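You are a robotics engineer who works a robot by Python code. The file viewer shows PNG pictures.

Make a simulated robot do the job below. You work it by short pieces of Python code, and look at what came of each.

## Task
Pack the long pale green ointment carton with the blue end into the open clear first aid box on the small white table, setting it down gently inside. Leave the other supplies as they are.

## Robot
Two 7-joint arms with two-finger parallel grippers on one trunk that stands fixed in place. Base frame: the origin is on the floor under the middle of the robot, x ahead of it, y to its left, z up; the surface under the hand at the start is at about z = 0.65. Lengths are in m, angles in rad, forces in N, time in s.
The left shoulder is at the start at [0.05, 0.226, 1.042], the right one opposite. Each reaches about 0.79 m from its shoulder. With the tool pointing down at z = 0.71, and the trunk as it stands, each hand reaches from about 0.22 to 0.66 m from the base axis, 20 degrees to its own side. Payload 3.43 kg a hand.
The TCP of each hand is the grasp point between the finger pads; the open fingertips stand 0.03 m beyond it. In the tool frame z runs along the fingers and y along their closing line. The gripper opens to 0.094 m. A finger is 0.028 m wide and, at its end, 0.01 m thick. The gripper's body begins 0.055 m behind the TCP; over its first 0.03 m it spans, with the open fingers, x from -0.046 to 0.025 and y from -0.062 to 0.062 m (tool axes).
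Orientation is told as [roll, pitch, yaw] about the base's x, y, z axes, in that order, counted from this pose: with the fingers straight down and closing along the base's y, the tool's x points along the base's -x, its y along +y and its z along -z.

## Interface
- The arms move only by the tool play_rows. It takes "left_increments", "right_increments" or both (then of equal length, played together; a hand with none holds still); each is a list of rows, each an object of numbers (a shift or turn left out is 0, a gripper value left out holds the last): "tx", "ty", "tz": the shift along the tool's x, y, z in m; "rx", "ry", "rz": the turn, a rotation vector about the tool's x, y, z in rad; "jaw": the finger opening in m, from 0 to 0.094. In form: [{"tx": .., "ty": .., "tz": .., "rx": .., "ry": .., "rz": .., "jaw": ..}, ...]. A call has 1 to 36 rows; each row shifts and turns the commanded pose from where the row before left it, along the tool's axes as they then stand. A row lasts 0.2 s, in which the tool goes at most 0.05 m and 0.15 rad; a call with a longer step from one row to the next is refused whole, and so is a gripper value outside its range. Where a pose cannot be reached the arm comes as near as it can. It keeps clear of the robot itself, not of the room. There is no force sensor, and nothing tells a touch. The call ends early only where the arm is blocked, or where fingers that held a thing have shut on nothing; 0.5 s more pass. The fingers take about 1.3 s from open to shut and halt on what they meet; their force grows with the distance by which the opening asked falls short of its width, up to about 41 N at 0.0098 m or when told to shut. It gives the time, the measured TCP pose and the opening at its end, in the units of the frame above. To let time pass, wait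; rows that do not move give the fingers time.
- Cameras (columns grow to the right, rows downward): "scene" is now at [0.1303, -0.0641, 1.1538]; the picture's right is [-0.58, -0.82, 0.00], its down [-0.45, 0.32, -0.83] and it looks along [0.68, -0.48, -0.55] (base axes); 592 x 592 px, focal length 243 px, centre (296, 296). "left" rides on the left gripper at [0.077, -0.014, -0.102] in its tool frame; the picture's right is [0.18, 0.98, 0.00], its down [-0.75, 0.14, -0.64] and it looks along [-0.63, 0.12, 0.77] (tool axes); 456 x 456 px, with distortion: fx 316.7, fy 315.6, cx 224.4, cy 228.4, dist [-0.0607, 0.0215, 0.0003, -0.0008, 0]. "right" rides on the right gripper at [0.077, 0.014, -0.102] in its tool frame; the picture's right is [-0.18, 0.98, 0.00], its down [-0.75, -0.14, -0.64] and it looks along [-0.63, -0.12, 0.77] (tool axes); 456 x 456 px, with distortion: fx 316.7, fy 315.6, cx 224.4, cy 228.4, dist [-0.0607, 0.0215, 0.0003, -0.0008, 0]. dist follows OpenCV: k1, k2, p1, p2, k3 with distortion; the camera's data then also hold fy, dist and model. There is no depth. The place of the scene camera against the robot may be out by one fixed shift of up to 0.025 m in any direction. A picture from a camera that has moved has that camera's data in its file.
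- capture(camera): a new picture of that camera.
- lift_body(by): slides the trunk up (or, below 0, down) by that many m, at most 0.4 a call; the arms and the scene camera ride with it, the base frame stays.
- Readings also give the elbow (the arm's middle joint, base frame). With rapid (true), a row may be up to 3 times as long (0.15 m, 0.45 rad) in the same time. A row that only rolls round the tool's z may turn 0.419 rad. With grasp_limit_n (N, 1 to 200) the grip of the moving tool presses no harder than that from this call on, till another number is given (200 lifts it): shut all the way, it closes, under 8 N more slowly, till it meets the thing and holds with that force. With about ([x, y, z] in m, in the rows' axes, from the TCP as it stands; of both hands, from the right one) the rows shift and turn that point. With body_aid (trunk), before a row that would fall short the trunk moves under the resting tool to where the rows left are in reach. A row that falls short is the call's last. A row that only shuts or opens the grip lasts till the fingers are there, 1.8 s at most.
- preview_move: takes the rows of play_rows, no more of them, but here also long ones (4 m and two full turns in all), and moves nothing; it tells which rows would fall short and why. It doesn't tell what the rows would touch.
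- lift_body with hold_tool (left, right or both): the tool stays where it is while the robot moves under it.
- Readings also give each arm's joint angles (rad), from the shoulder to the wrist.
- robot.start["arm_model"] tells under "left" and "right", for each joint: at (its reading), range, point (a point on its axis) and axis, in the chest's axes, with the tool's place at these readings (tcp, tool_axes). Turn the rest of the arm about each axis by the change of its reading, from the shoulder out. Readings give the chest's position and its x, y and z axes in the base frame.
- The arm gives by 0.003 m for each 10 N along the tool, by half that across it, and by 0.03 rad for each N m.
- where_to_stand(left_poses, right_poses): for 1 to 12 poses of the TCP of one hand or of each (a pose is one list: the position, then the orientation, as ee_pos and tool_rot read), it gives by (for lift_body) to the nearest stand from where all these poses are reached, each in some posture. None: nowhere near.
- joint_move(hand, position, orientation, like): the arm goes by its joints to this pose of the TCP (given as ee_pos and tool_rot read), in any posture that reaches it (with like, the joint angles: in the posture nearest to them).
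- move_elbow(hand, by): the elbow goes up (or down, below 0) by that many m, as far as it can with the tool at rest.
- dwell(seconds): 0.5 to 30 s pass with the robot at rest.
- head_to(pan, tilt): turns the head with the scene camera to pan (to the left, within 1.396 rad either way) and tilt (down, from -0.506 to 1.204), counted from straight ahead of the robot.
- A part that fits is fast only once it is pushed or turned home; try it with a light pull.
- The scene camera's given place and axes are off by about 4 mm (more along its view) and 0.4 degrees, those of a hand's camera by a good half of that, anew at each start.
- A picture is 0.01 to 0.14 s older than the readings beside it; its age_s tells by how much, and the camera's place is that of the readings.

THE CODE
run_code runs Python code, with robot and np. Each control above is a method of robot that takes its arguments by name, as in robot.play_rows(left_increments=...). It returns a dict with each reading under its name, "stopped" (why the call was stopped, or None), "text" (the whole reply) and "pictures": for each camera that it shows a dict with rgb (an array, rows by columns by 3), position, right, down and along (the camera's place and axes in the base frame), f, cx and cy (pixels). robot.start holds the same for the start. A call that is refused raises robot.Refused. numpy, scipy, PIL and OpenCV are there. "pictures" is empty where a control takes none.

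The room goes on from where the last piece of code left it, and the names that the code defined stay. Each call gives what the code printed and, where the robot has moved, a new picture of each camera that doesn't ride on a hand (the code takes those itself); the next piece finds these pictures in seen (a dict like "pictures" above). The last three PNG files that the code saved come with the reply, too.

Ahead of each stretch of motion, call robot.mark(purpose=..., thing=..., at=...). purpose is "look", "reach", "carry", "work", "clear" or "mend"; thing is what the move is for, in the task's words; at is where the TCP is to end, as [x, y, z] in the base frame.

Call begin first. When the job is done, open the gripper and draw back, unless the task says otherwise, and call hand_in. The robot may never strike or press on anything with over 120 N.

Request:
begin()

```text
The code runs in /workdir/runs/start0.
t: 0.0
left_ee_pos: [0.4035, -0.0704, 1.0419]
left_tool_rot: [0.002, -0.001, 0.0]
left_width: 0.094
left_joint angles: [1.871, -0.019, -1.311, 1.307, -1.333, 1.885, -1.738]
left_elbow: [0.3367, 0.1991, 1.1364]
right_ee_pos: [0.3664, -0.4289, 0.9753]
right_tool_rot: [0.001, 0.0, -0.002]
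right_width: 0.0939
right_joint angles: [-0.131, 1.923, 0.274, 1.827, 1.943, -1.606, 0.337]
right_elbow: [0.086, -0.5098, 1.1463]
trunk travel left (down, up): [-0.069, 0.197]
chest position: [-0.0, 0.0002, 1.0411]
chest axes: [[1.0, 0.0002, 0.0], [-0.0002, 1.0, 0.0], [0.0, 0.0, 1.0]]
head pan, tilt: [-0.618, 0.583]
at 0 s; pictures: scene
```

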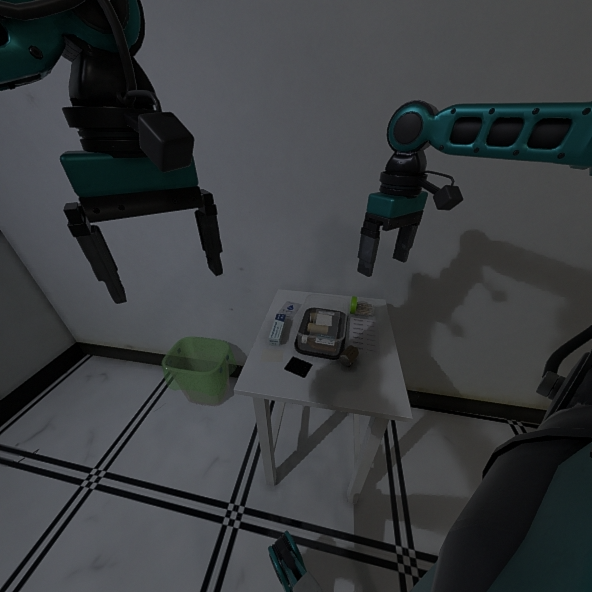

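```python
from PIL import Image
import cv2
print(robot.start.keys())
print(robot.start['arm_model'])
P={}
for c in ['scene','left','right']:
    r=robot.capture(camera=c)
    p=r['pictures'][c]
    P[c]=p
    print(c,{k:v for k,v in p.items() if k!='rgb'})
def enh(a,g=0.7):
    return (255*(a/255.)**g).astype(np.uint8)
s=P['scene']['rgb']
Image.fromarray(enh(s[270:440,220:430])).resize((1260,1020),Image.BICUBIC).save('s.png')
Image.fromarray(enh(P['left']['rgb'])).resize((912,912),Image.BICUBIC).save('l.png')
Image.fromarray(enh(P['right']['rgb'])).resize((912,912),Image.BICUBIC).save('r.png')
```

```text
dict_keys(['stopped', 'text', 't', 'left_ee_pos', 'left_tool_rot', 'left_width', 'left_joint angles', 'left_elbow', 'right_ee_pos', 'right_tool_rot', 'right_width', 'right_joint angles', 'right_elbow', 'trunk travel left (down, up)', 'chest position', 'chest axes', 'head pan, tilt', 'pictures', 'arm_model'])
{'left': {'at': [1.87187, -0.01955, -1.31109, 1.30708, -1.33326, 1.88461, -1.73765], 'range': [[-1.15192, 2.96706], [-0.40143, 2.56563], [-2.56563, 2.56563], [0.03491, 2.51327], [-2.86234, 2.86234], [-2.00713, 2.00713], [-3.00197, 3.00197]], 'point': [[0.05, 0.1612, 0.0], [0.05, 0.2256, 0.0], [0.137, 0.2238, 0.027], [0.3382, 0.2004, 0.0948], [0.372, 0.1168, 0.1284], [0.4036, -0.0707, 0.1901], [0.4036, -0.0707, 0.1351]], 'axis': [[0.0, -1.0, 0.0], [-0.2965, 0.0, 0.955], [-0.9549, 0.0195, -0.2964], [0.2817, -0.2567, -0.9245], [-0.1581, 0.9379, -0.3086], [0.9861, 0.1662, -0.0001], [0.0001, 0.0, 1.0]], 'slides': [False, False, False, False, False, False, False], 'tcp': [0.4036, -0.0707, 0.0001], 'tool_axes': [[-1.0, -0.0001, 0.0001], [-0.0001, 1.0, 0.0], [-0.0001, 0.0, -1.0]]}, 'right': {'at': [-0.13125, 1.9237, 0.27454, 1.82806, 1.9422, -1.60535, 0.33737], 'range': [[-1.15192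, 2.96706], [-0.40143, 2.56563], [-2.56563, 2.56563], [0.03491, 2.51327], [-2.86234, 2.86234], [-2.00713, 2.00713], [-3.00197, 3.00197]], 'point': [[0.05, -0.1612, 0.0], [0.05, -0.2256, 0.0], [0.0541, -0.3111, 0.0312], [0.0835, -0.5088, 0.1066], [0.1782, -0.4955, 0.1172], [0.3668, -0.4296, 0.1242], [0.3668, -0.4297, 0.0692]], 'axis': [[0.0, -1.0, 0.0], [-0.9914, 0.0, 0.1309], [0.0453, -0.9384, 0.3427], [-0.1505, 0.3327, 0.9309], [0.9436, 0.3294, 0.0348], [0.3296, -0.9441, 0.0008], [0.0005, -0.0007, -1.0]], 'slides': [False, False, False, False, False, False, False], 'tcp': [0.3669, -0.4298, -0.0658], 'tool_axes': [[-1.0, 0.0016, -0.0005], [0.0016, 1.0, -0.0007], [0.0005, -0.0007, -1.0]]}}
scene {'position': array([ 0.1303, -0.0641,  1.1538]), 'right': array([-0.5791, -0.8153,  0.    ]), 'down': array([-0.4491,  0.319 , -0.8346]), 'along': array([ 0.6805, -0.4833, -0.5508]), 'f': 242.6, 'cx': 296.0, 'cy': 296.0, 'age_s': 0.043}
left {'position': array([ 0.3262, -0.0861,  1.1443]), 'right': array([-1.846e-01,  9.828e-01,  7.000e-04]), 'down': array([0.7527, 0.141 , 0.643 ]), 'along': array([ 0.6319,  0.1193, -0.7658]), 'f': 316.7, 'cx': 224.4, 'cy': 228.4, 'fy': 315.6, 'dist': array([-0.0607,  0.0215,  0.0003, -0.0008,  0.    ]), 'model': 'radial', 'age_s': 0.027}
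right {'position': array([ 0.2896, -0.4168,  1.0782]), 'right': array([ 1.850e-01,  9.828e-01, -8.000e-04]), 'down': array([ 0.7531, -0.1412,  0.6426]), 'along': array([ 0.6314, -0.1195, -0.7662]), 'f': 316.7, 'cx': 224.4, 'cy': 228.4, 'fy': 315.6, 'dist': array([-0.0607,  0.0215,  0.0003, -0.0008,  0.    ]), 'model': 'radial', 'age_s': 0.045}
at 0 s; pictures: s.png, l.png, r.png
```

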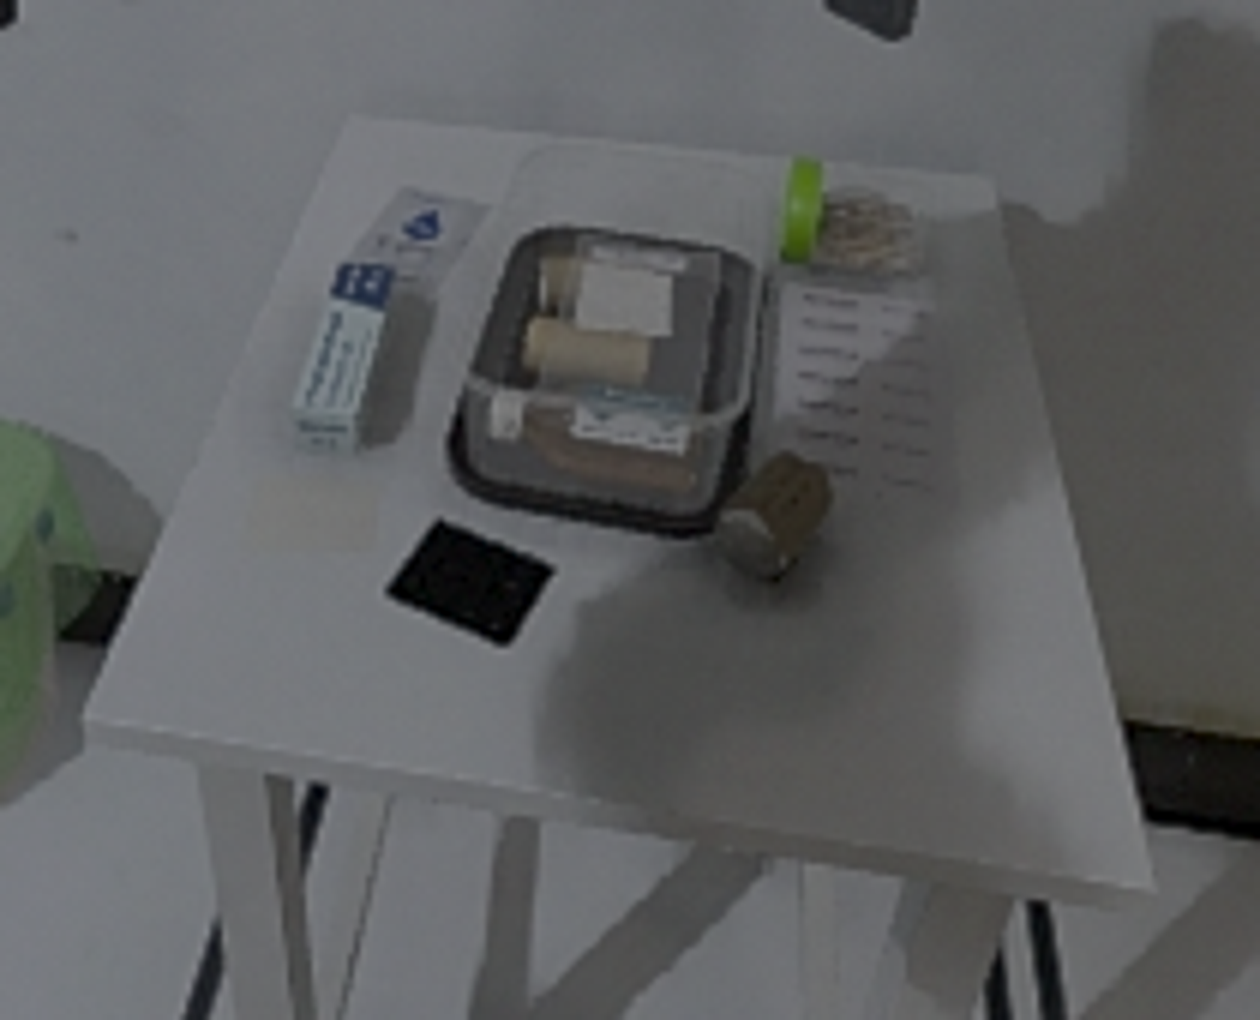

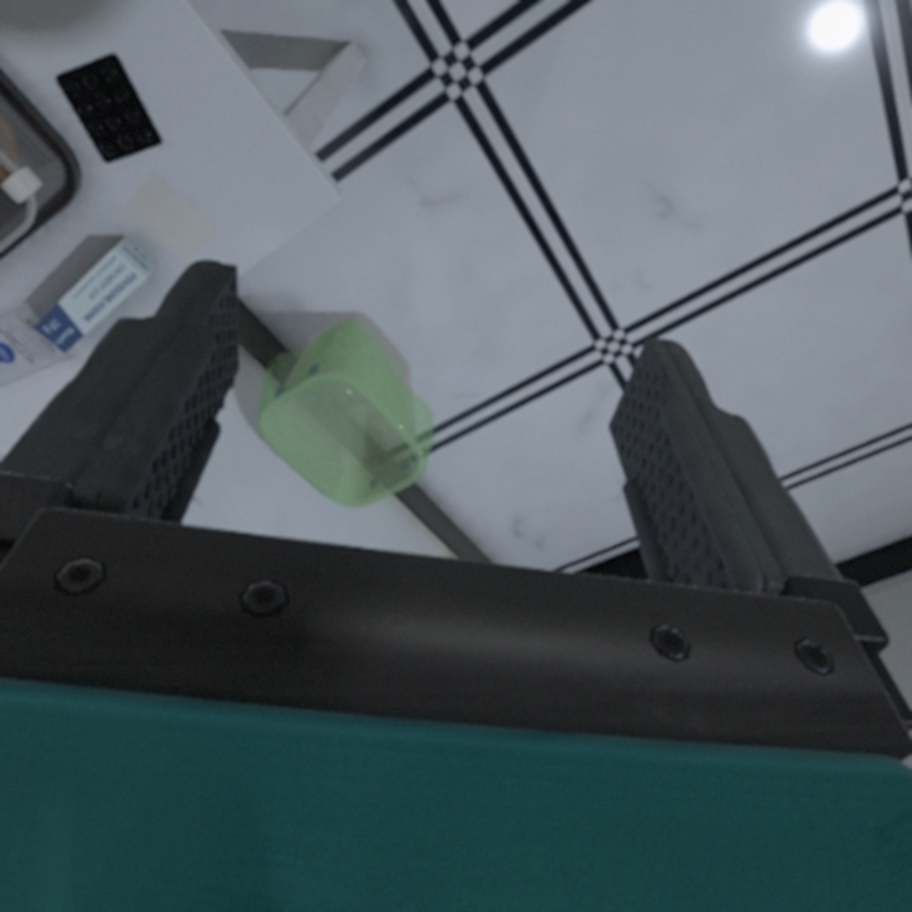

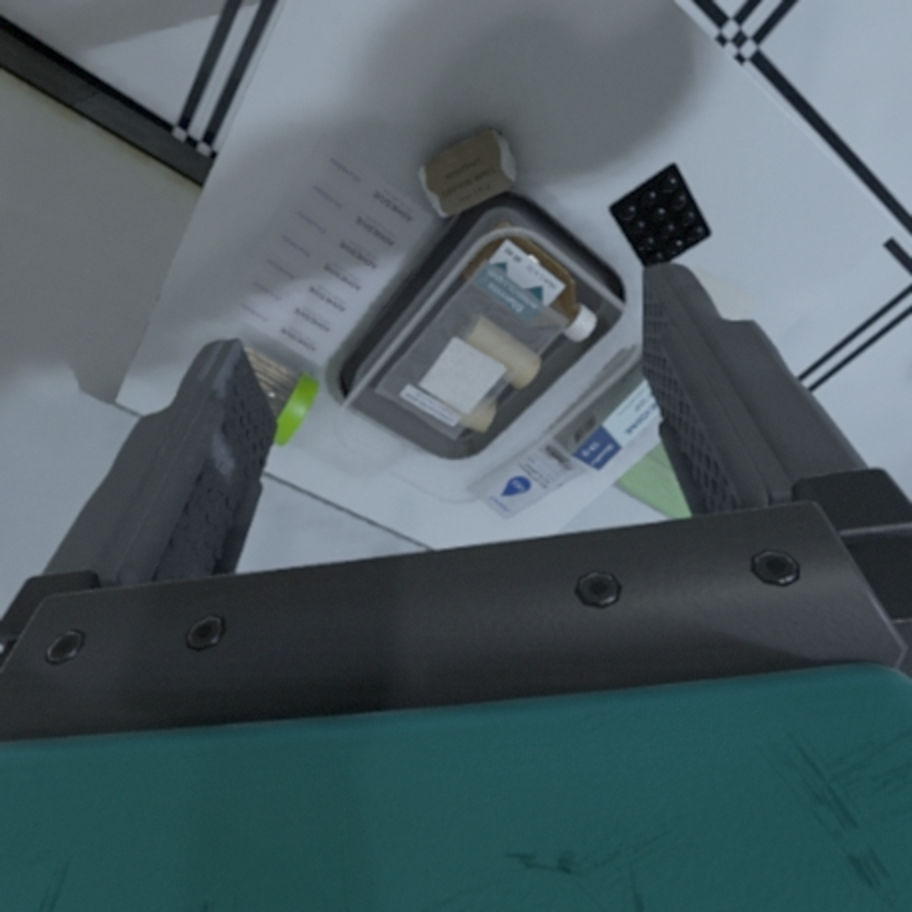

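```python
def avg(c,n=6):
    A=[];
    for i in range(n):
        p=robot.capture(camera=c)['pictures'][c]; A.append(p['rgb'].astype(float))
    p=dict(p); p['rgb']=np.mean(A,0); return p
def crop(p,x0,y0,x1,y1,k,name,g=0.75,grid=True,pts=None):
    a=p['rgb'][y0:y1,x0:x1].astype(float)
    lo,hi=np.percentile(a,0.3),np.percentile(a,99.9)
    a=np.clip((a-lo)/(hi-lo),0,1)**g*255
    a=cv2.resize(a.astype(np.uint8),None,fx=k,fy=k,interpolation=cv2.INTER_CUBIC)
    if grid:
        for x in range((x0+9)//10*10,x1,10):
            X=int((x-x0+.5)*k); cv2.line(a,(X,0),(X,8),(255,255,0),1); cv2.putText(a,str(x),(X-12,20),0,0.4,(255,255,0),1)
        for y in range((y0+9)//10*10,y1,10):
            Y=int((y-y0+.5)*k); cv2.line(a,(0,Y),(8,Y),(255,255,0),1); cv2.putText(a,str(y),(10,Y+4),0,0.4,(255,255,0),1)
    if pts is not None:
        for poly,col in pts:
            q=np.array([[(u-x0+.5)*k-.5,(v-y0+.5)*k-.5] for u,v in poly]).round().astype(np.int32)
            if len(q)==1: cv2.circle(a,tuple(q[0]),3,col,1)
            else: cv2.polylines(a,[q],True,col,1,cv2.LINE_AA)
    Image.fromarray(a).save(name)
P0={c:avg(c) for c in ['scene','left','right']}
crop(P0['scene'],255,285,385,385,9,'s.png')
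crop(P0['left'],0,60,130,200,7,'l.png')
crop(P0['right'],150,70,350,270,5,'r.png')
```

```text
at 0 s; pictures: s.png, l.png, r.png
```

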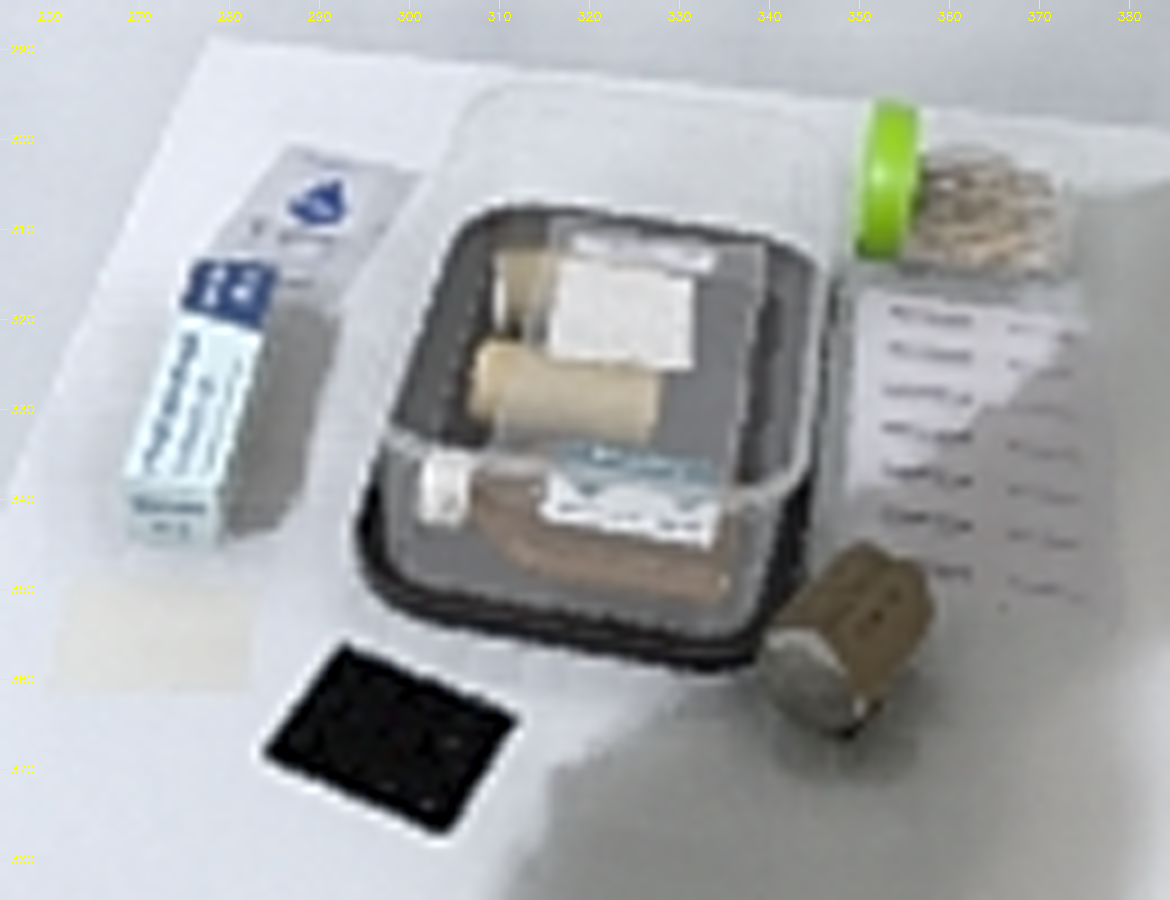

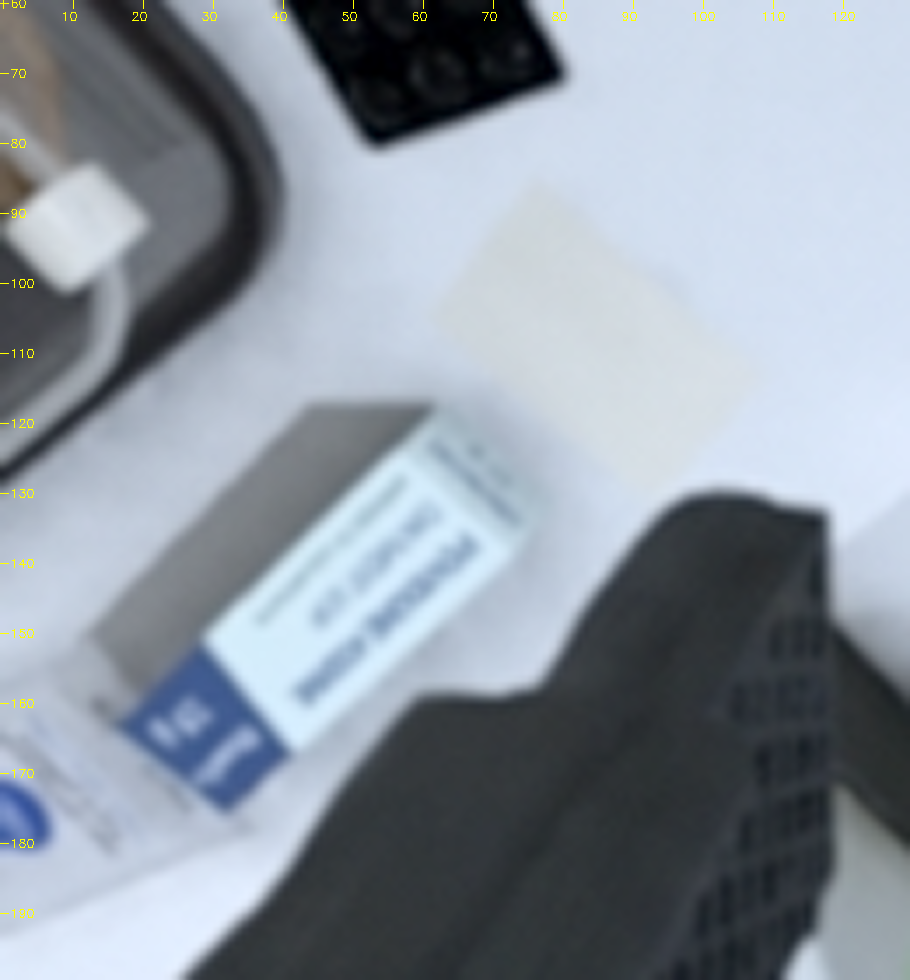

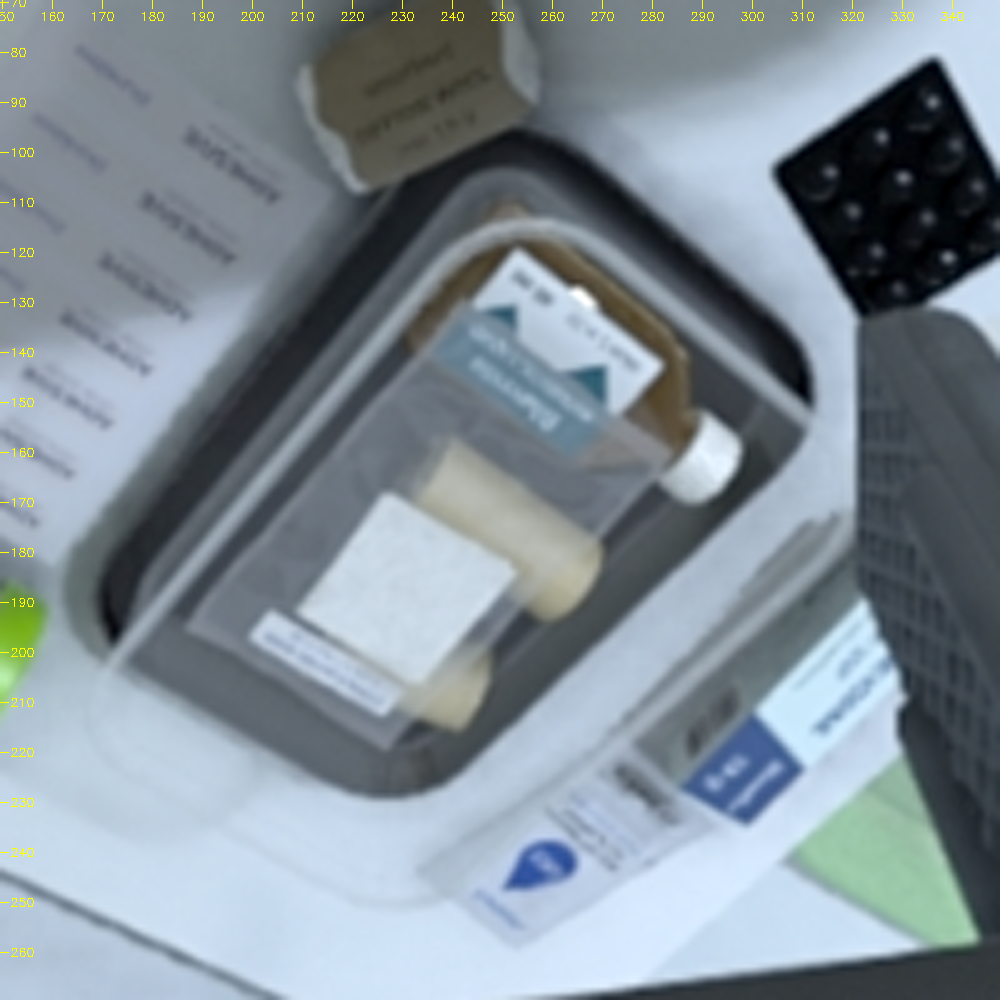

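```python
def KD(p):
    K=np.array([[p['f'],0,p['cx']],[0,p.get('fy',p['f']),p['cy']],[0,0,1.]])
    return K,np.array(p.get('dist',np.zeros(5)),float)
def RC(p):
    M=np.array([p['right'],p['down'],p['along']]).T
    u,s,vt=np.linalg.svd(M); return u@vt
def ray(p,uv):
    K,D=KD(p); n=cv2.undistortPoints(np.array([[uv]],float),K,D)[0,0]
    d=RC(p)@np.array([n[0],n[1],1]); return np.array(p['position']),d/np.linalg.norm(d)
def proj(p,X):
    K,D=KD(p); X=np.atleast_2d(np.array(X,float)); c=(X-p['position'])@RC(p)
    return cv2.projectPoints(c,np.zeros(3),np.zeros(3),K,D)[0][:,0]
def onz(p,uv,z):
    o,d=ray(p,uv); return o+d*(z-o[2])/d[2]
def tri(*obs):
    A=np.zeros((3,3));b=np.zeros(3)
    for p,uv in obs:
        o,d=ray(p,uv); M=np.eye(3)-np.outer(d,d); A+=M;b+=M@o
    X=np.linalg.solve(A,b)
    return X,[np.round(proj(p,X)[0]-uv,1) for p,uv in obs]
np.set_printoptions(precision=4,suppress=True)
S,L,R=P0['scene'],P0['left'],P0['right']
s=lambda x,y:(S,(255+x/9-.5,285+y/9-.5))
l=lambda x,y:(L,(x/7-.5,60+y/7-.5))
r=lambda x,y:(R,(150+x/5-.5,70+y/5-.5))
F={'blue far-left':[s(195,260),l(227,813),r(748,826)],
'blue far-right':[s(277,263),l(119,724),r(681,787)],
'blue/green left':[s(181,307),l(294,754),r(804,768)],
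'blue/green right':[s(262,333),l(202,637),r(752,711)],
'near-left top':[s(126,480),l(522,545)],
'near-right top':[s(217,487),l(417,440)],
'blister a':[s(264,752),l(567,80)],
'blister b':[s(345,643),l(372,151)],
'blister c':[s(520,718),r(773,171)],
'blister d':[s(445,836),r(936,56)],
'cap':[s(445,487),l(78,228),r(702,458)],
'gauze1':[s(563,260),r(419,683)],
'gauze2':[s(695,277),r(298,611)],
'gauze3':[s(694,369),r(386,492)],
'gauze4':[s(548,357),r(517,572)],
'label a':[s(713,546),r(517,249)],
'label b':[s(543,517),r(663,362)],
'pack far right':[s(765,245),r(187,626)],
'pack far left':[s(552,218),r(388,748)],
'drop':[s(320,203),r(543,865)],
'roll end':[s(480,380),r(575,585)],
}
for k,v in F.items(): print(k,*tri(*v))
```

```text
blue far-left [ 0.6498 -0.3581  0.6897] [array([0.1, 2.1]), array([-2.8,  1.1]), array([1.2, 1.8])]
blue far-right [ 0.6285 -0.3785  0.6914] [array([0.3, 2.4]), array([-3.2,  1.3]), array([1.5, 2.3])]
blue/green left [ 0.6292 -0.3394  0.6902] [array([-0.1,  2.4]), array([-3.3,  0.7]), array([1.4, 2.5])]
blue/green right [ 0.6022 -0.3549  0.6902] [array([0.2, 2.3]), array([-3.2,  1.1]), array([1.5, 2.1])]
near-left top [ 0.5504 -0.2695  0.7164] [array([-1.9,  1.1]), array([-4.2, -0.6])]
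near-right top [ 0.5293 -0.287   0.72  ] [array([-2. ,  1.3]), array([-4.7, -0.7])]
blister a [ 0.464  -0.2607  0.6907] [array([-1.7,  1.1]), array([-3.7, -0.8])]
blister b [ 0.4852 -0.3017  0.6873] [array([-1.5,  1.1]), array([-3.7, -0.6])]
blister c [ 0.4435 -0.3405  0.6701] [array([1.1, 0.9]), array([1.2, 2.6])]
blister d [ 0.4227 -0.2994  0.6702] [array([1.5, 1.2]), array([1.5, 3.4])]
cap [ 0.5139 -0.3645  0.6855] [array([0.4, 2.2]), array([-3.3,  1.2]), array([1.7, 2. ])]
gauze1 [ 0.5634 -0.4534  0.7051] [array([1.1, 1.2]), array([1.3, 3. ])]
gauze2 [ 0.5307 -0.4825  0.7064] [array([1., 1.]), array([1.3, 2.6])]
gauze3 [ 0.4978 -0.4515  0.7056] [array([0.9, 0.8]), array([1.2, 2.3])]
gauze4 [ 0.5318 -0.4206  0.7017] [array([0.9, 0.9]), array([1.1, 2.4])]
label a [ 0.4408 -0.4082  0.6999] [array([1.2, 0.9]), array([1.5, 2.8])]
label b [ 0.4774 -0.3753  0.7002] [array([1.2, 1.1]), array([1.5, 3.1])]
pack far right [ 0.5306 -0.5146  0.7056] [array([1.1, 1. ]), array([1.4, 2.7])]
pack far left [ 0.5865 -0.4671  0.7031] [array([0.9, 1. ]), array([1.1, 2.5])]
drop [ 0.6706 -0.4273  0.6752] [array([0.9, 1.3]), array([1. , 2.8])]
roll end [ 0.5466 -0.4048  0.6898] [array([0.8, 0.9]), array([1. , 2.2])]
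at 0 s; pictures: none, as the robot has not moved
```

```python
from scipy.optimize import least_squares
from scipy.spatial.transform import Rotation as Rot
def adj(p,dx,dr):
    q=dict(p); M=Rot.from_rotvec(dr).as_matrix()@RC(p)
    q['position']=np.array(p['position'])+dx; q['right'],q['down'],q['along']=M.T; return q
cams=[S,L,R]
def ci(p): return [i for i,c in enumerate(cams) if c is p][0]
X0=np.array([tri(*v)[0] for v in F.values()])
def res(x):
    cc=[adj(cams[i],x[6*i:6*i+3],x[6*i+3:6*i+6]) for i in range(3)]
    X=x[18:].reshape(-1,3); o=[]
    for Xi,v in zip(X,F.values()):
        for p,uv in v: o+=list((proj(cc[ci(p)],Xi)[0]-uv)/0.4)
    o+=list(x[:3]/0.015)+list(x[3:6]/0.005)
    for i in (1,2): o+=list(x[6*i:6*i+3]/0.0015)+list(x[6*i+3:6*i+6]/0.003)
    return np.array(o)
sol=least_squares(res,np.r_[np.zeros(18),X0.ravel()],loss='soft_l1')
print(sol.x[:18].reshape(3,6),np.std(sol.fun))
XX=dict(zip(F,sol.x[18:].reshape(-1,3)))
for k,v in XX.items(): print(k,v)
Sa,La,Ra=[adj(cams[i],sol.x[6*i:6*i+3],sol.x[6*i+3:6*i+6]) for i in range(3)]
def ortho(p,z,x0=0.36,x1=0.74,y0=-0.6,y1=-0.22,res=0.0005):
    xs=np.arange(x1,x0,-res); ys=np.arange(y1,y0,-res)
    Xg,Yg=np.meshgrid(xs,ys,indexing='ij')
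    uv=proj(p,np.c_[Xg.ravel(),Yg.ravel(),np.full(Xg.size,z)]).reshape(*Xg.shape,2).astype(np.float32)
    a=cv2.remap(p['rgb'].astype(np.float32),uv[...,0],uv[...,1],cv2.INTER_CUBIC)
    a=(np.clip(a/np.percentile(a,99.9),0,1)**0.8*255).astype(np.uint8)
    for x in np.arange(np.ceil(x0/.02)*.02,x1,.02):
        Y=int((x1-x)/res); cv2.line(a,(0,Y),(8,Y),(255,255,0)); cv2.putText(a,'%.2f'%x,(10,Y+4),0,.35,(255,255,0))
    for y in np.arange(np.ceil(y0/.02)*.02,y1,.04):
        Xp=int((y1-y)/res); cv2.line(a,(Xp,0),(Xp,8),(255,255,0)); cv2.putText(a,'%.2f'%y,(Xp-15,20),0,.35,(255,255,0))
    return a
```

```text
[[-0.01    0.0117 -0.0035 -0.0017  0.0026 -0.0007]
 [ 0.0005 -0.0001 -0.0003  0.0005 -0.0004  0.0013]
 [-0.0004  0.      0.0003  0.0005 -0.0006 -0.0004]] 0.4700801455757067
blue far-left [ 0.6551 -0.3582  0.6793]
blue far-right [ 0.6338 -0.3793  0.6798]
blue/green left [ 0.6348 -0.3391  0.6787]
blue/green right [ 0.6069 -0.3551  0.679 ]
near-left top [ 0.5692 -0.2778  0.6818]
near-right top [ 0.5456 -0.2955  0.6873]
blister a [ 0.4759 -0.2689  0.6547]
blister b [ 0.4984 -0.3125  0.6517]
blister c [ 0.4469 -0.3381  0.6507]
blister d [ 0.4246 -0.2955  0.6513]
cap [ 0.5166 -0.3651  0.6745]
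gauze1 [ 0.5714 -0.4562  0.6867]
gauze2 [ 0.5382 -0.4867  0.6873]
gauze3 [ 0.5042 -0.4542  0.6866]
gauze4 [ 0.5389 -0.4217  0.6835]
label a [ 0.4445 -0.409   0.6807]
label b [ 0.482  -0.3746  0.6816]
pack far right [ 0.5384 -0.5206  0.6858]
pack far left [ 0.5955 -0.4703  0.6851]
drop [ 0.6814 -0.4287  0.6569]
roll end [ 0.5542 -0.4052  0.6716]
at 0 s; pictures: none, as the robot has not moved
```

```python
Image.fromarray(np.hstack([ortho(c,0.680) for c in (Sa,La,Ra)])).save('a.png')
Image.fromarray(np.hstack([ortho(c,0.725) for c in (Sa,La,Ra)])).save('b.png')
for k in list(F)[:6]:
    print(k,[onz([Sa,La,Ra][ci(p)],uv,0.6795) for p,uv in F[k]])
```

```text
blue far-left [array([ 0.6541, -0.3566,  0.6795]), array([ 0.6548, -0.3582,  0.6795]), array([ 0.6552, -0.3582,  0.6795])]
blue far-right [array([ 0.636 , -0.3792,  0.6795]), array([ 0.6337, -0.3794,  0.6795]), array([ 0.6338, -0.3794,  0.6795])]
blue/green left [array([ 0.6344, -0.3389,  0.6795]), array([ 0.6348, -0.3388,  0.6795]), array([ 0.6332, -0.3392,  0.6795])]
blue/green right [array([ 0.6067, -0.354 ,  0.6795]), array([ 0.6065, -0.3549,  0.6795]), array([ 0.6065, -0.3552,  0.6795])]
near-left top [array([ 0.5712, -0.2807,  0.6795]), array([ 0.5704, -0.2784,  0.6795])]
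near-right top [array([ 0.5523, -0.3021,  0.6795]), array([ 0.5493, -0.2987,  0.6795])]
at 0 s; pictures: none, as the robot has not moved
```

View /workdir/runs/start0/a.png

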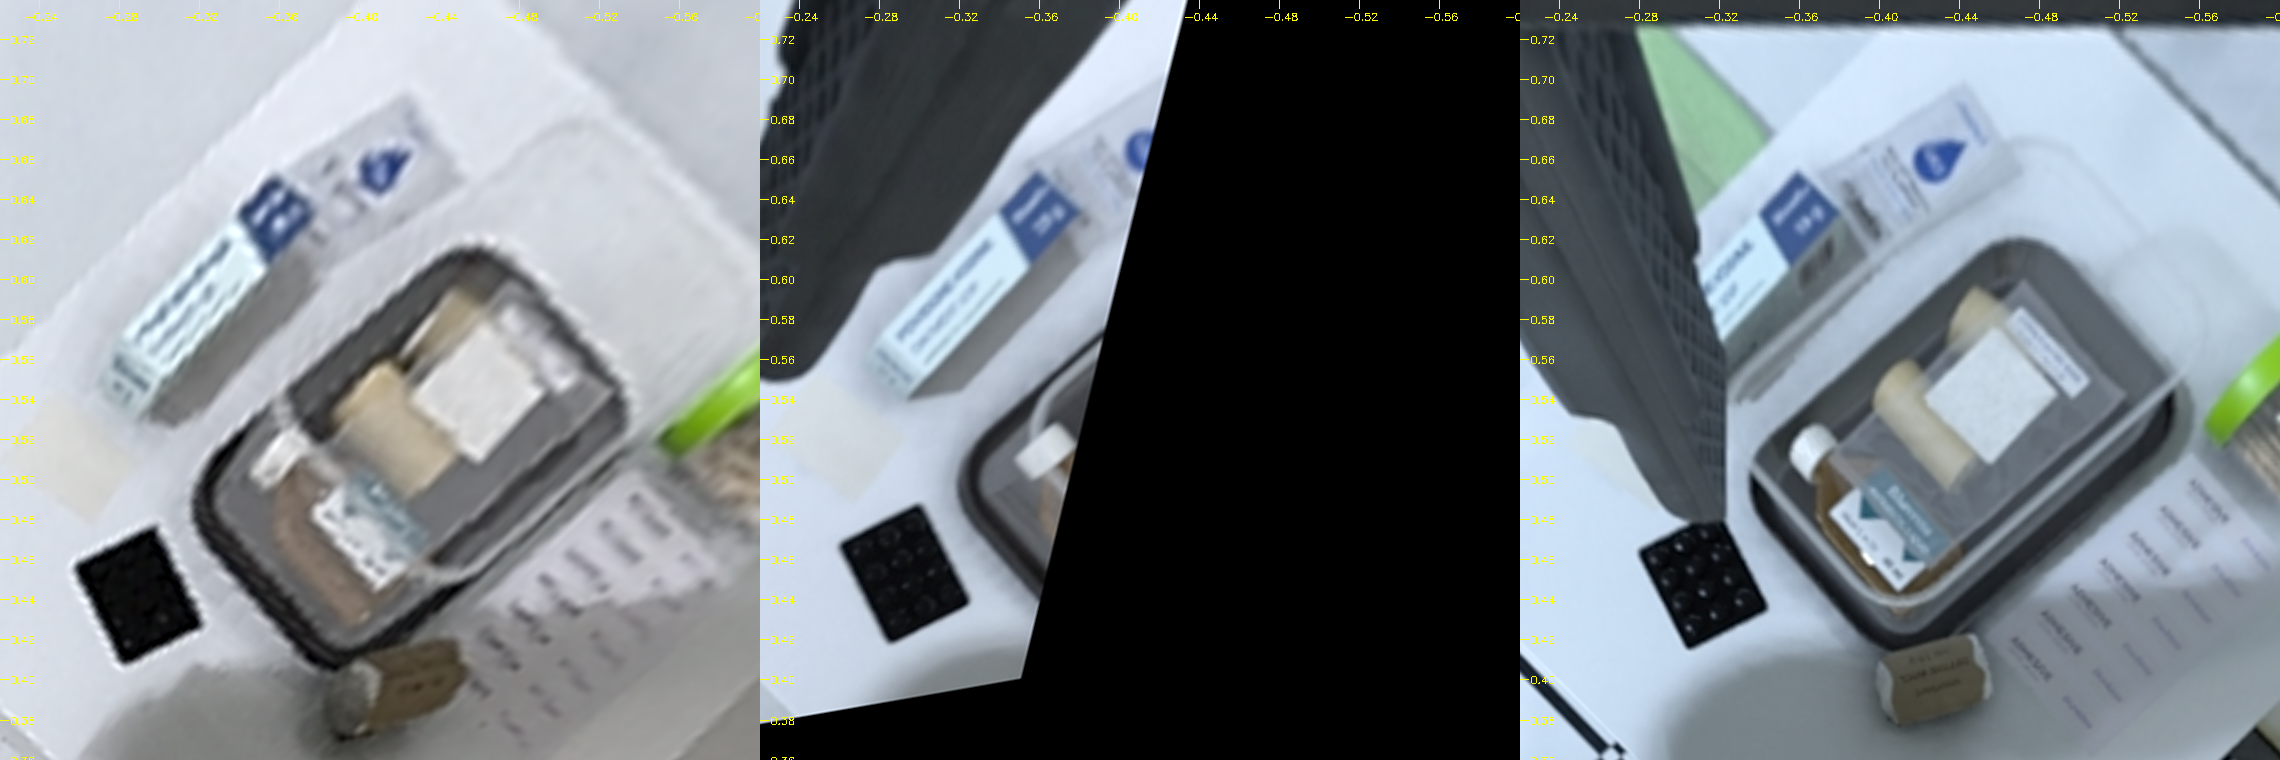

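View /workdir/runs/start0/b.png

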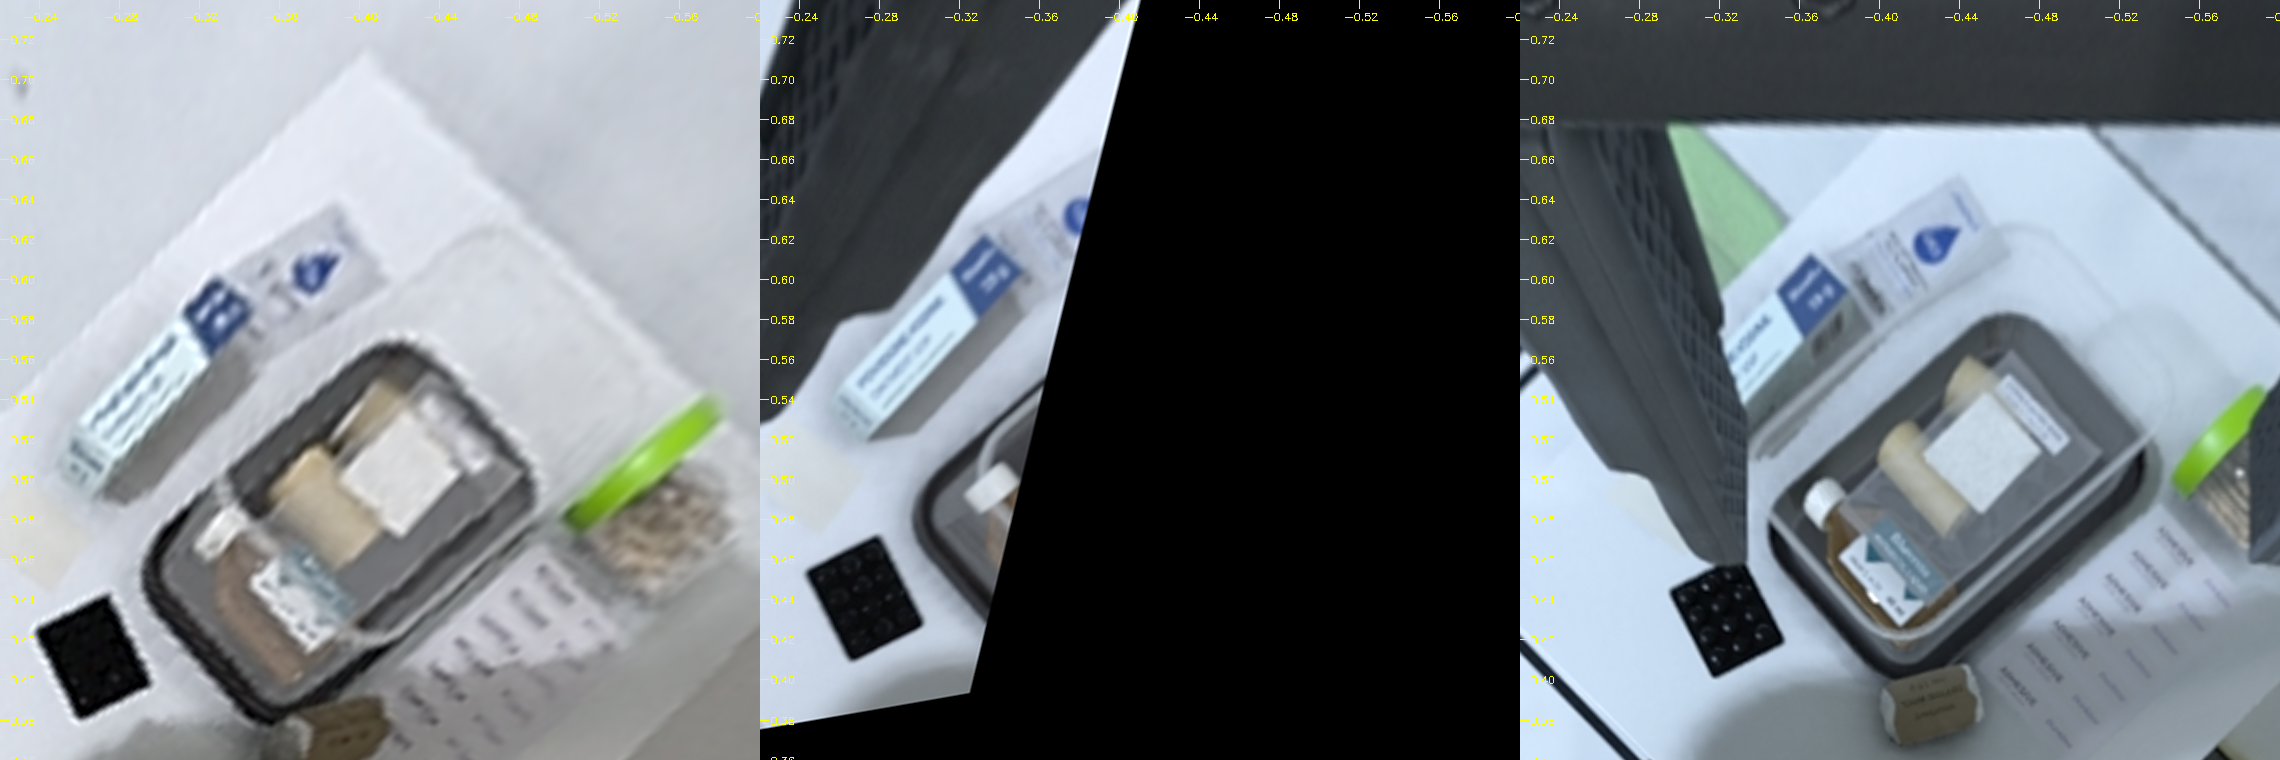

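```python
rim=[s(*a) for a in [(388,440),(420,447),(480,458),(540,469),(720,497),(760,492),(795,468),(809,400),(822,300),(800,118),(700,100),(600,92),(510,85),(470,110),(440,180)]]
rim+=[r(*a) for a in [(110,665),(200,555),(300,428),(400,300),(470,238),(540,225),(600,258),(700,335),(790,405),(430,900),(380,905),(300,878),(90,720)]]
rim+=[l(*a) for a in [(0,115),(50,168),(115,300),(95,365),(0,442)]]
def sd(q,x):
    cx,cy,z,th,a,b,rr=x
    d=q[:2]-[cx,cy]; u=abs(d@[np.cos(th),np.sin(th)])-(a-rr); v=abs(d@[-np.sin(th),np.cos(th)])-(b-rr)
    return np.hypot(max(u,0),max(v,0))+min(max(u,v),0)-rr
ca=[Sa,La,Ra]
so=least_squares(lambda x:[sd(onz(ca[ci(p)],uv,x[2]),x)*1000 for p,uv in rim],[0.52,-0.44,0.725,-0.85,0.11,0.075,0.025],loss='soft_l1')
print(so.x,np.degrees(so.x[3]),so.fun.round(1)); BX=so.x
def rr_poly(x):
    cx,cy,z,th,a,b,rr=x; o=[]
    for i,(su,sv) in enumerate([(1,1),(-1,1),(-1,-1),(1,-1)]):
        for t in np.linspace(0,np.pi/2,8)+i*np.pi/2:
            u=su*(a-rr)+rr*np.cos(t); v=sv*(b-rr)+rr*np.sin(t)
            o.append([cx+u*np.cos(th)-v*np.sin(th),cy+u*np.sin(th)+v*np.cos(th),z])
    return np.array(o)
def tobox(X):
    th=BX[3]; d=np.array(X)[:2]-BX[:2]; return np.array([d@[np.cos(th),np.sin(th)],d@[-np.sin(th),np.cos(th)],X[2]])
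def frombox(u,v,z):
    th=BX[3]; return np.array([BX[0]+u*np.cos(th)-v*np.sin(th),BX[1]+u*np.sin(th)+v*np.cos(th),z])
for k,v in XX.items(): print(k,tobox(v))
crop(Sa,255,285,385,385,9,'s.png',pts=[(proj(Sa,rr_poly(BX)),(255,0,0))])
crop(Ra,150,70,350,270,5,'r.png',pts=[(proj(Ra,rr_poly(BX)),(255,0,0))])
```

```text
[ 0.5284 -0.4418  0.7194 -0.8399  0.101   0.0648  0.0277] -48.12002892694406 [ 3.2 -0.5 -1.1 -0.4 -0.1 -0.6 -1.6 -1.7 -0.4  0.9  0.7 -2.1 -0.1 -0.9
  0.9  0.3  0.   0.6  1.4  0.5  0.6 -0.9 -0.2  0.3 -0.1 -0.8  1.1 -0.6
  1.   0.7  0.5  0.2 -0.6]
blue far-left [0.0224 0.1502 0.6793]
blue far-right [0.0239 0.1202 0.6798]
blue/green left [-0.0054  0.1478  0.6787]
blue/green right [-0.0121  0.1163  0.679 ]
near-left top [-0.0948  0.1399  0.6818]
near-right top [-0.0974  0.1105  0.6873]
blister a [-0.1637  0.0763  0.6547]
blister b [-0.1162  0.064   0.6517]
blister c [-0.1315  0.0085  0.6507]
blister d [-0.1782  0.0203  0.6513]
cap [-0.0649  0.0424  0.6745]
gauze1 [0.0394 0.0224 0.6867]
gauze2 [ 0.0401 -0.0227  0.6873]
gauze3 [-0.0068 -0.0263  0.6866]
gauze4 [-0.0078  0.0212  0.6835]
label a [-0.0804 -0.0406  0.6807]
label b [-0.081   0.0103  0.6816]
pack far right [ 0.0654 -0.0451  0.6858]
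pack far left [0.0661 0.031  0.6851]
drop [0.0925 0.1227 0.6569]
roll end [-0.0099  0.0436  0.6716]
at 0 s; pictures: s.png, r.png
```

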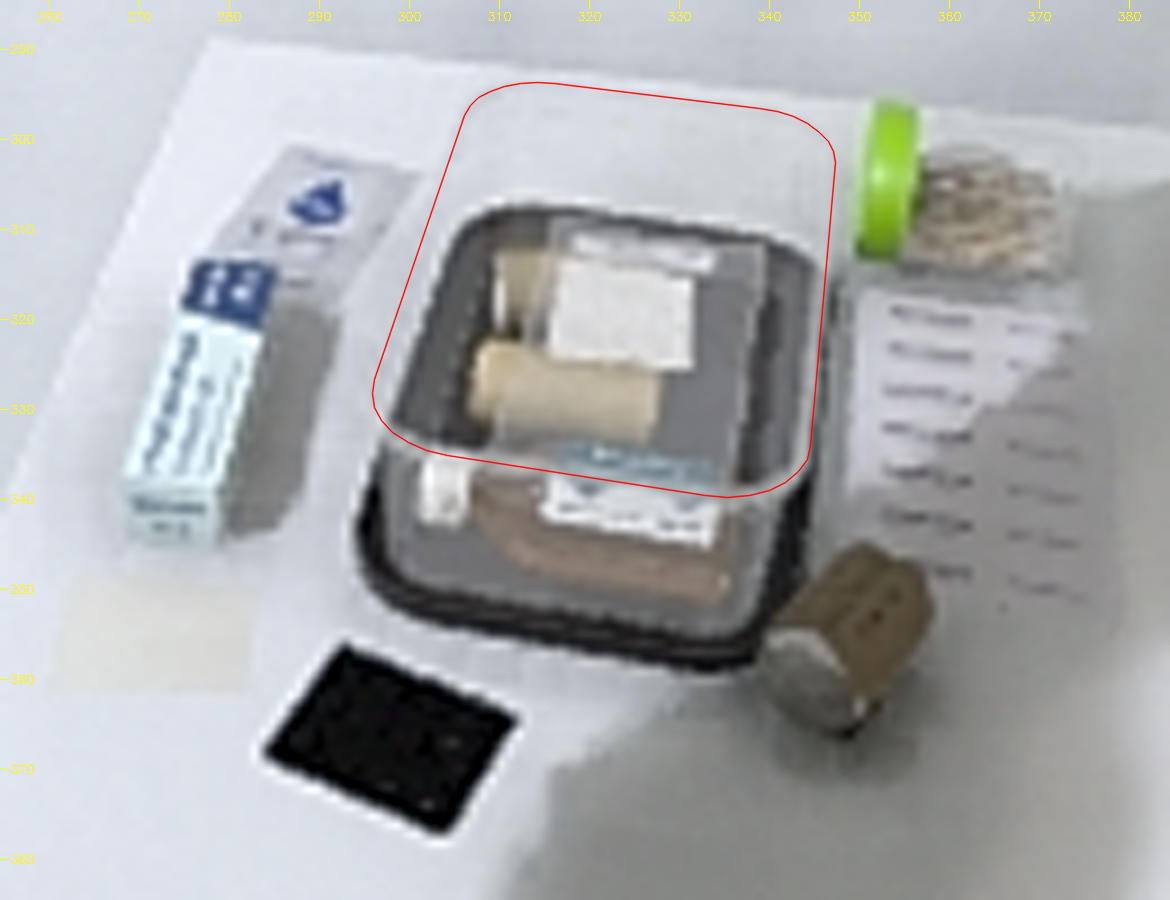

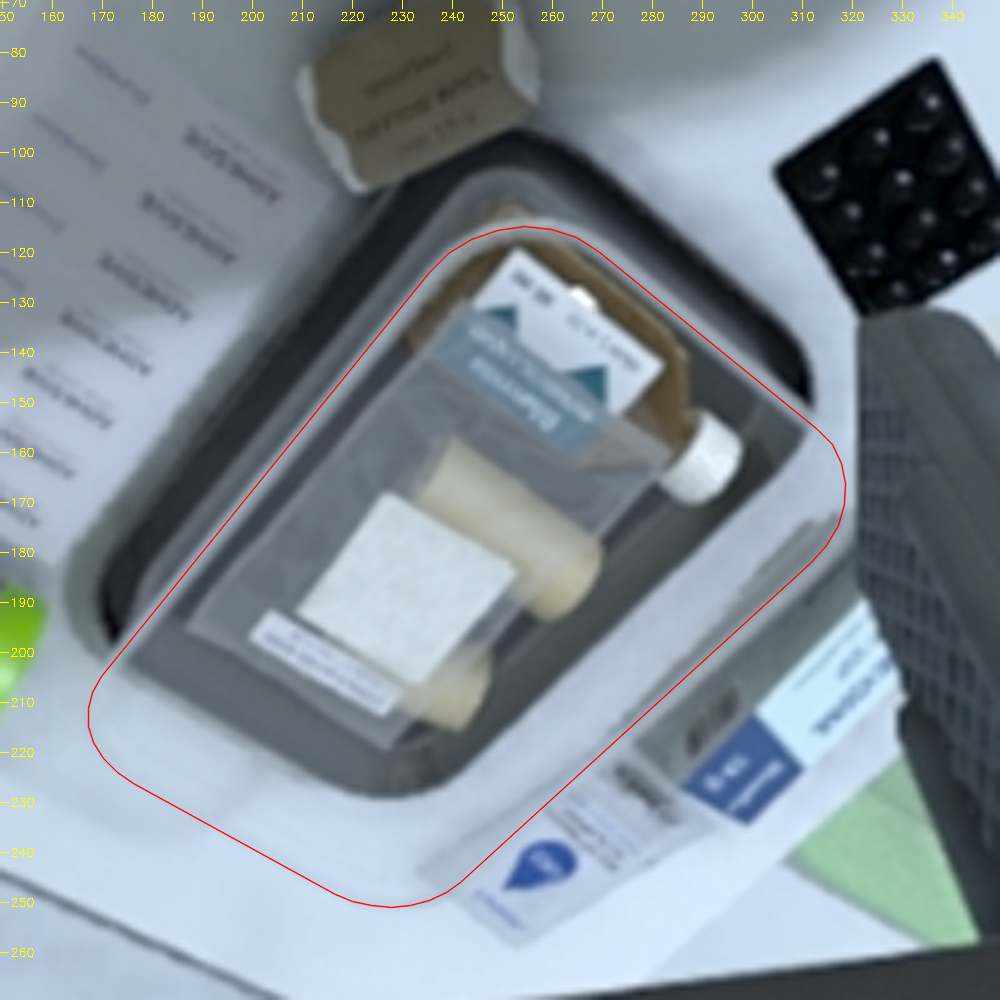

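```python
R0=np.diag([-1.,1,-1])
def Rm(rpy): return Rot.from_euler('xyz',rpy).as_matrix()@R0
def rows_from(p0,M0,poses,jaws=None):
    rows=[];p=np.array(p0,float);M=M0
    for i,(q,N) in enumerate(poses):
        t=M.T@(q-p); w=Rot.from_matrix(M.T@N).as_rotvec()
        d=dict(zip(['tx','ty','tz','rx','ry','rz'],map(float,np.r_[t,w])))
        if jaws is not None and jaws[i] is not None: d['jaw']=float(jaws[i])
        rows.append(d);p=q;M=N
    return rows
st=robot.capture(camera='right'); print({k:v for k,v in st.items() if k not in('pictures','text')})
yaw=np.radians(-43.6)
G=np.array([0.602,-0.3287,0.687])
print(robot.where_to_stand(right_poses=[[*G,0,0,yaw],[*(G+[0,0,0.09]),0,0,yaw],[0.528,-0.442,0.722,0,0,BX[3]],[0.528,-0.442,0.79,0,0,BX[3]]])['text'])
p0=np.array(robot.start['right_ee_pos']);M0=Rm(robot.start['right_tool_rot'])
N=Rm([0,0,yaw]);NB=Rm([0,0,BX[3]])
print(robot.preview_move(right_increments=rows_from(p0,M0,[(G+[0,0,0.09],N),(G,N),(G+[0,0,0.1],N),(np.array([0.528,-0.442,0.79]),NB),(np.array([0.528,-0.442,0.722]),NB)]))['text'])
```

```text
{'stopped': None, 'taken': ''}
by: None
right hand would fall short: row 1, 2, 3, 4, 5 (row 1: joint 1, 2 at its end (1 is at the shoulder); short by 0.061 m and 0.14 rad; another posture of the arm reaches the last pose; with body_aid the robot looks for a place from which the rows are in reach)
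at 0 s; pictures: scene
```

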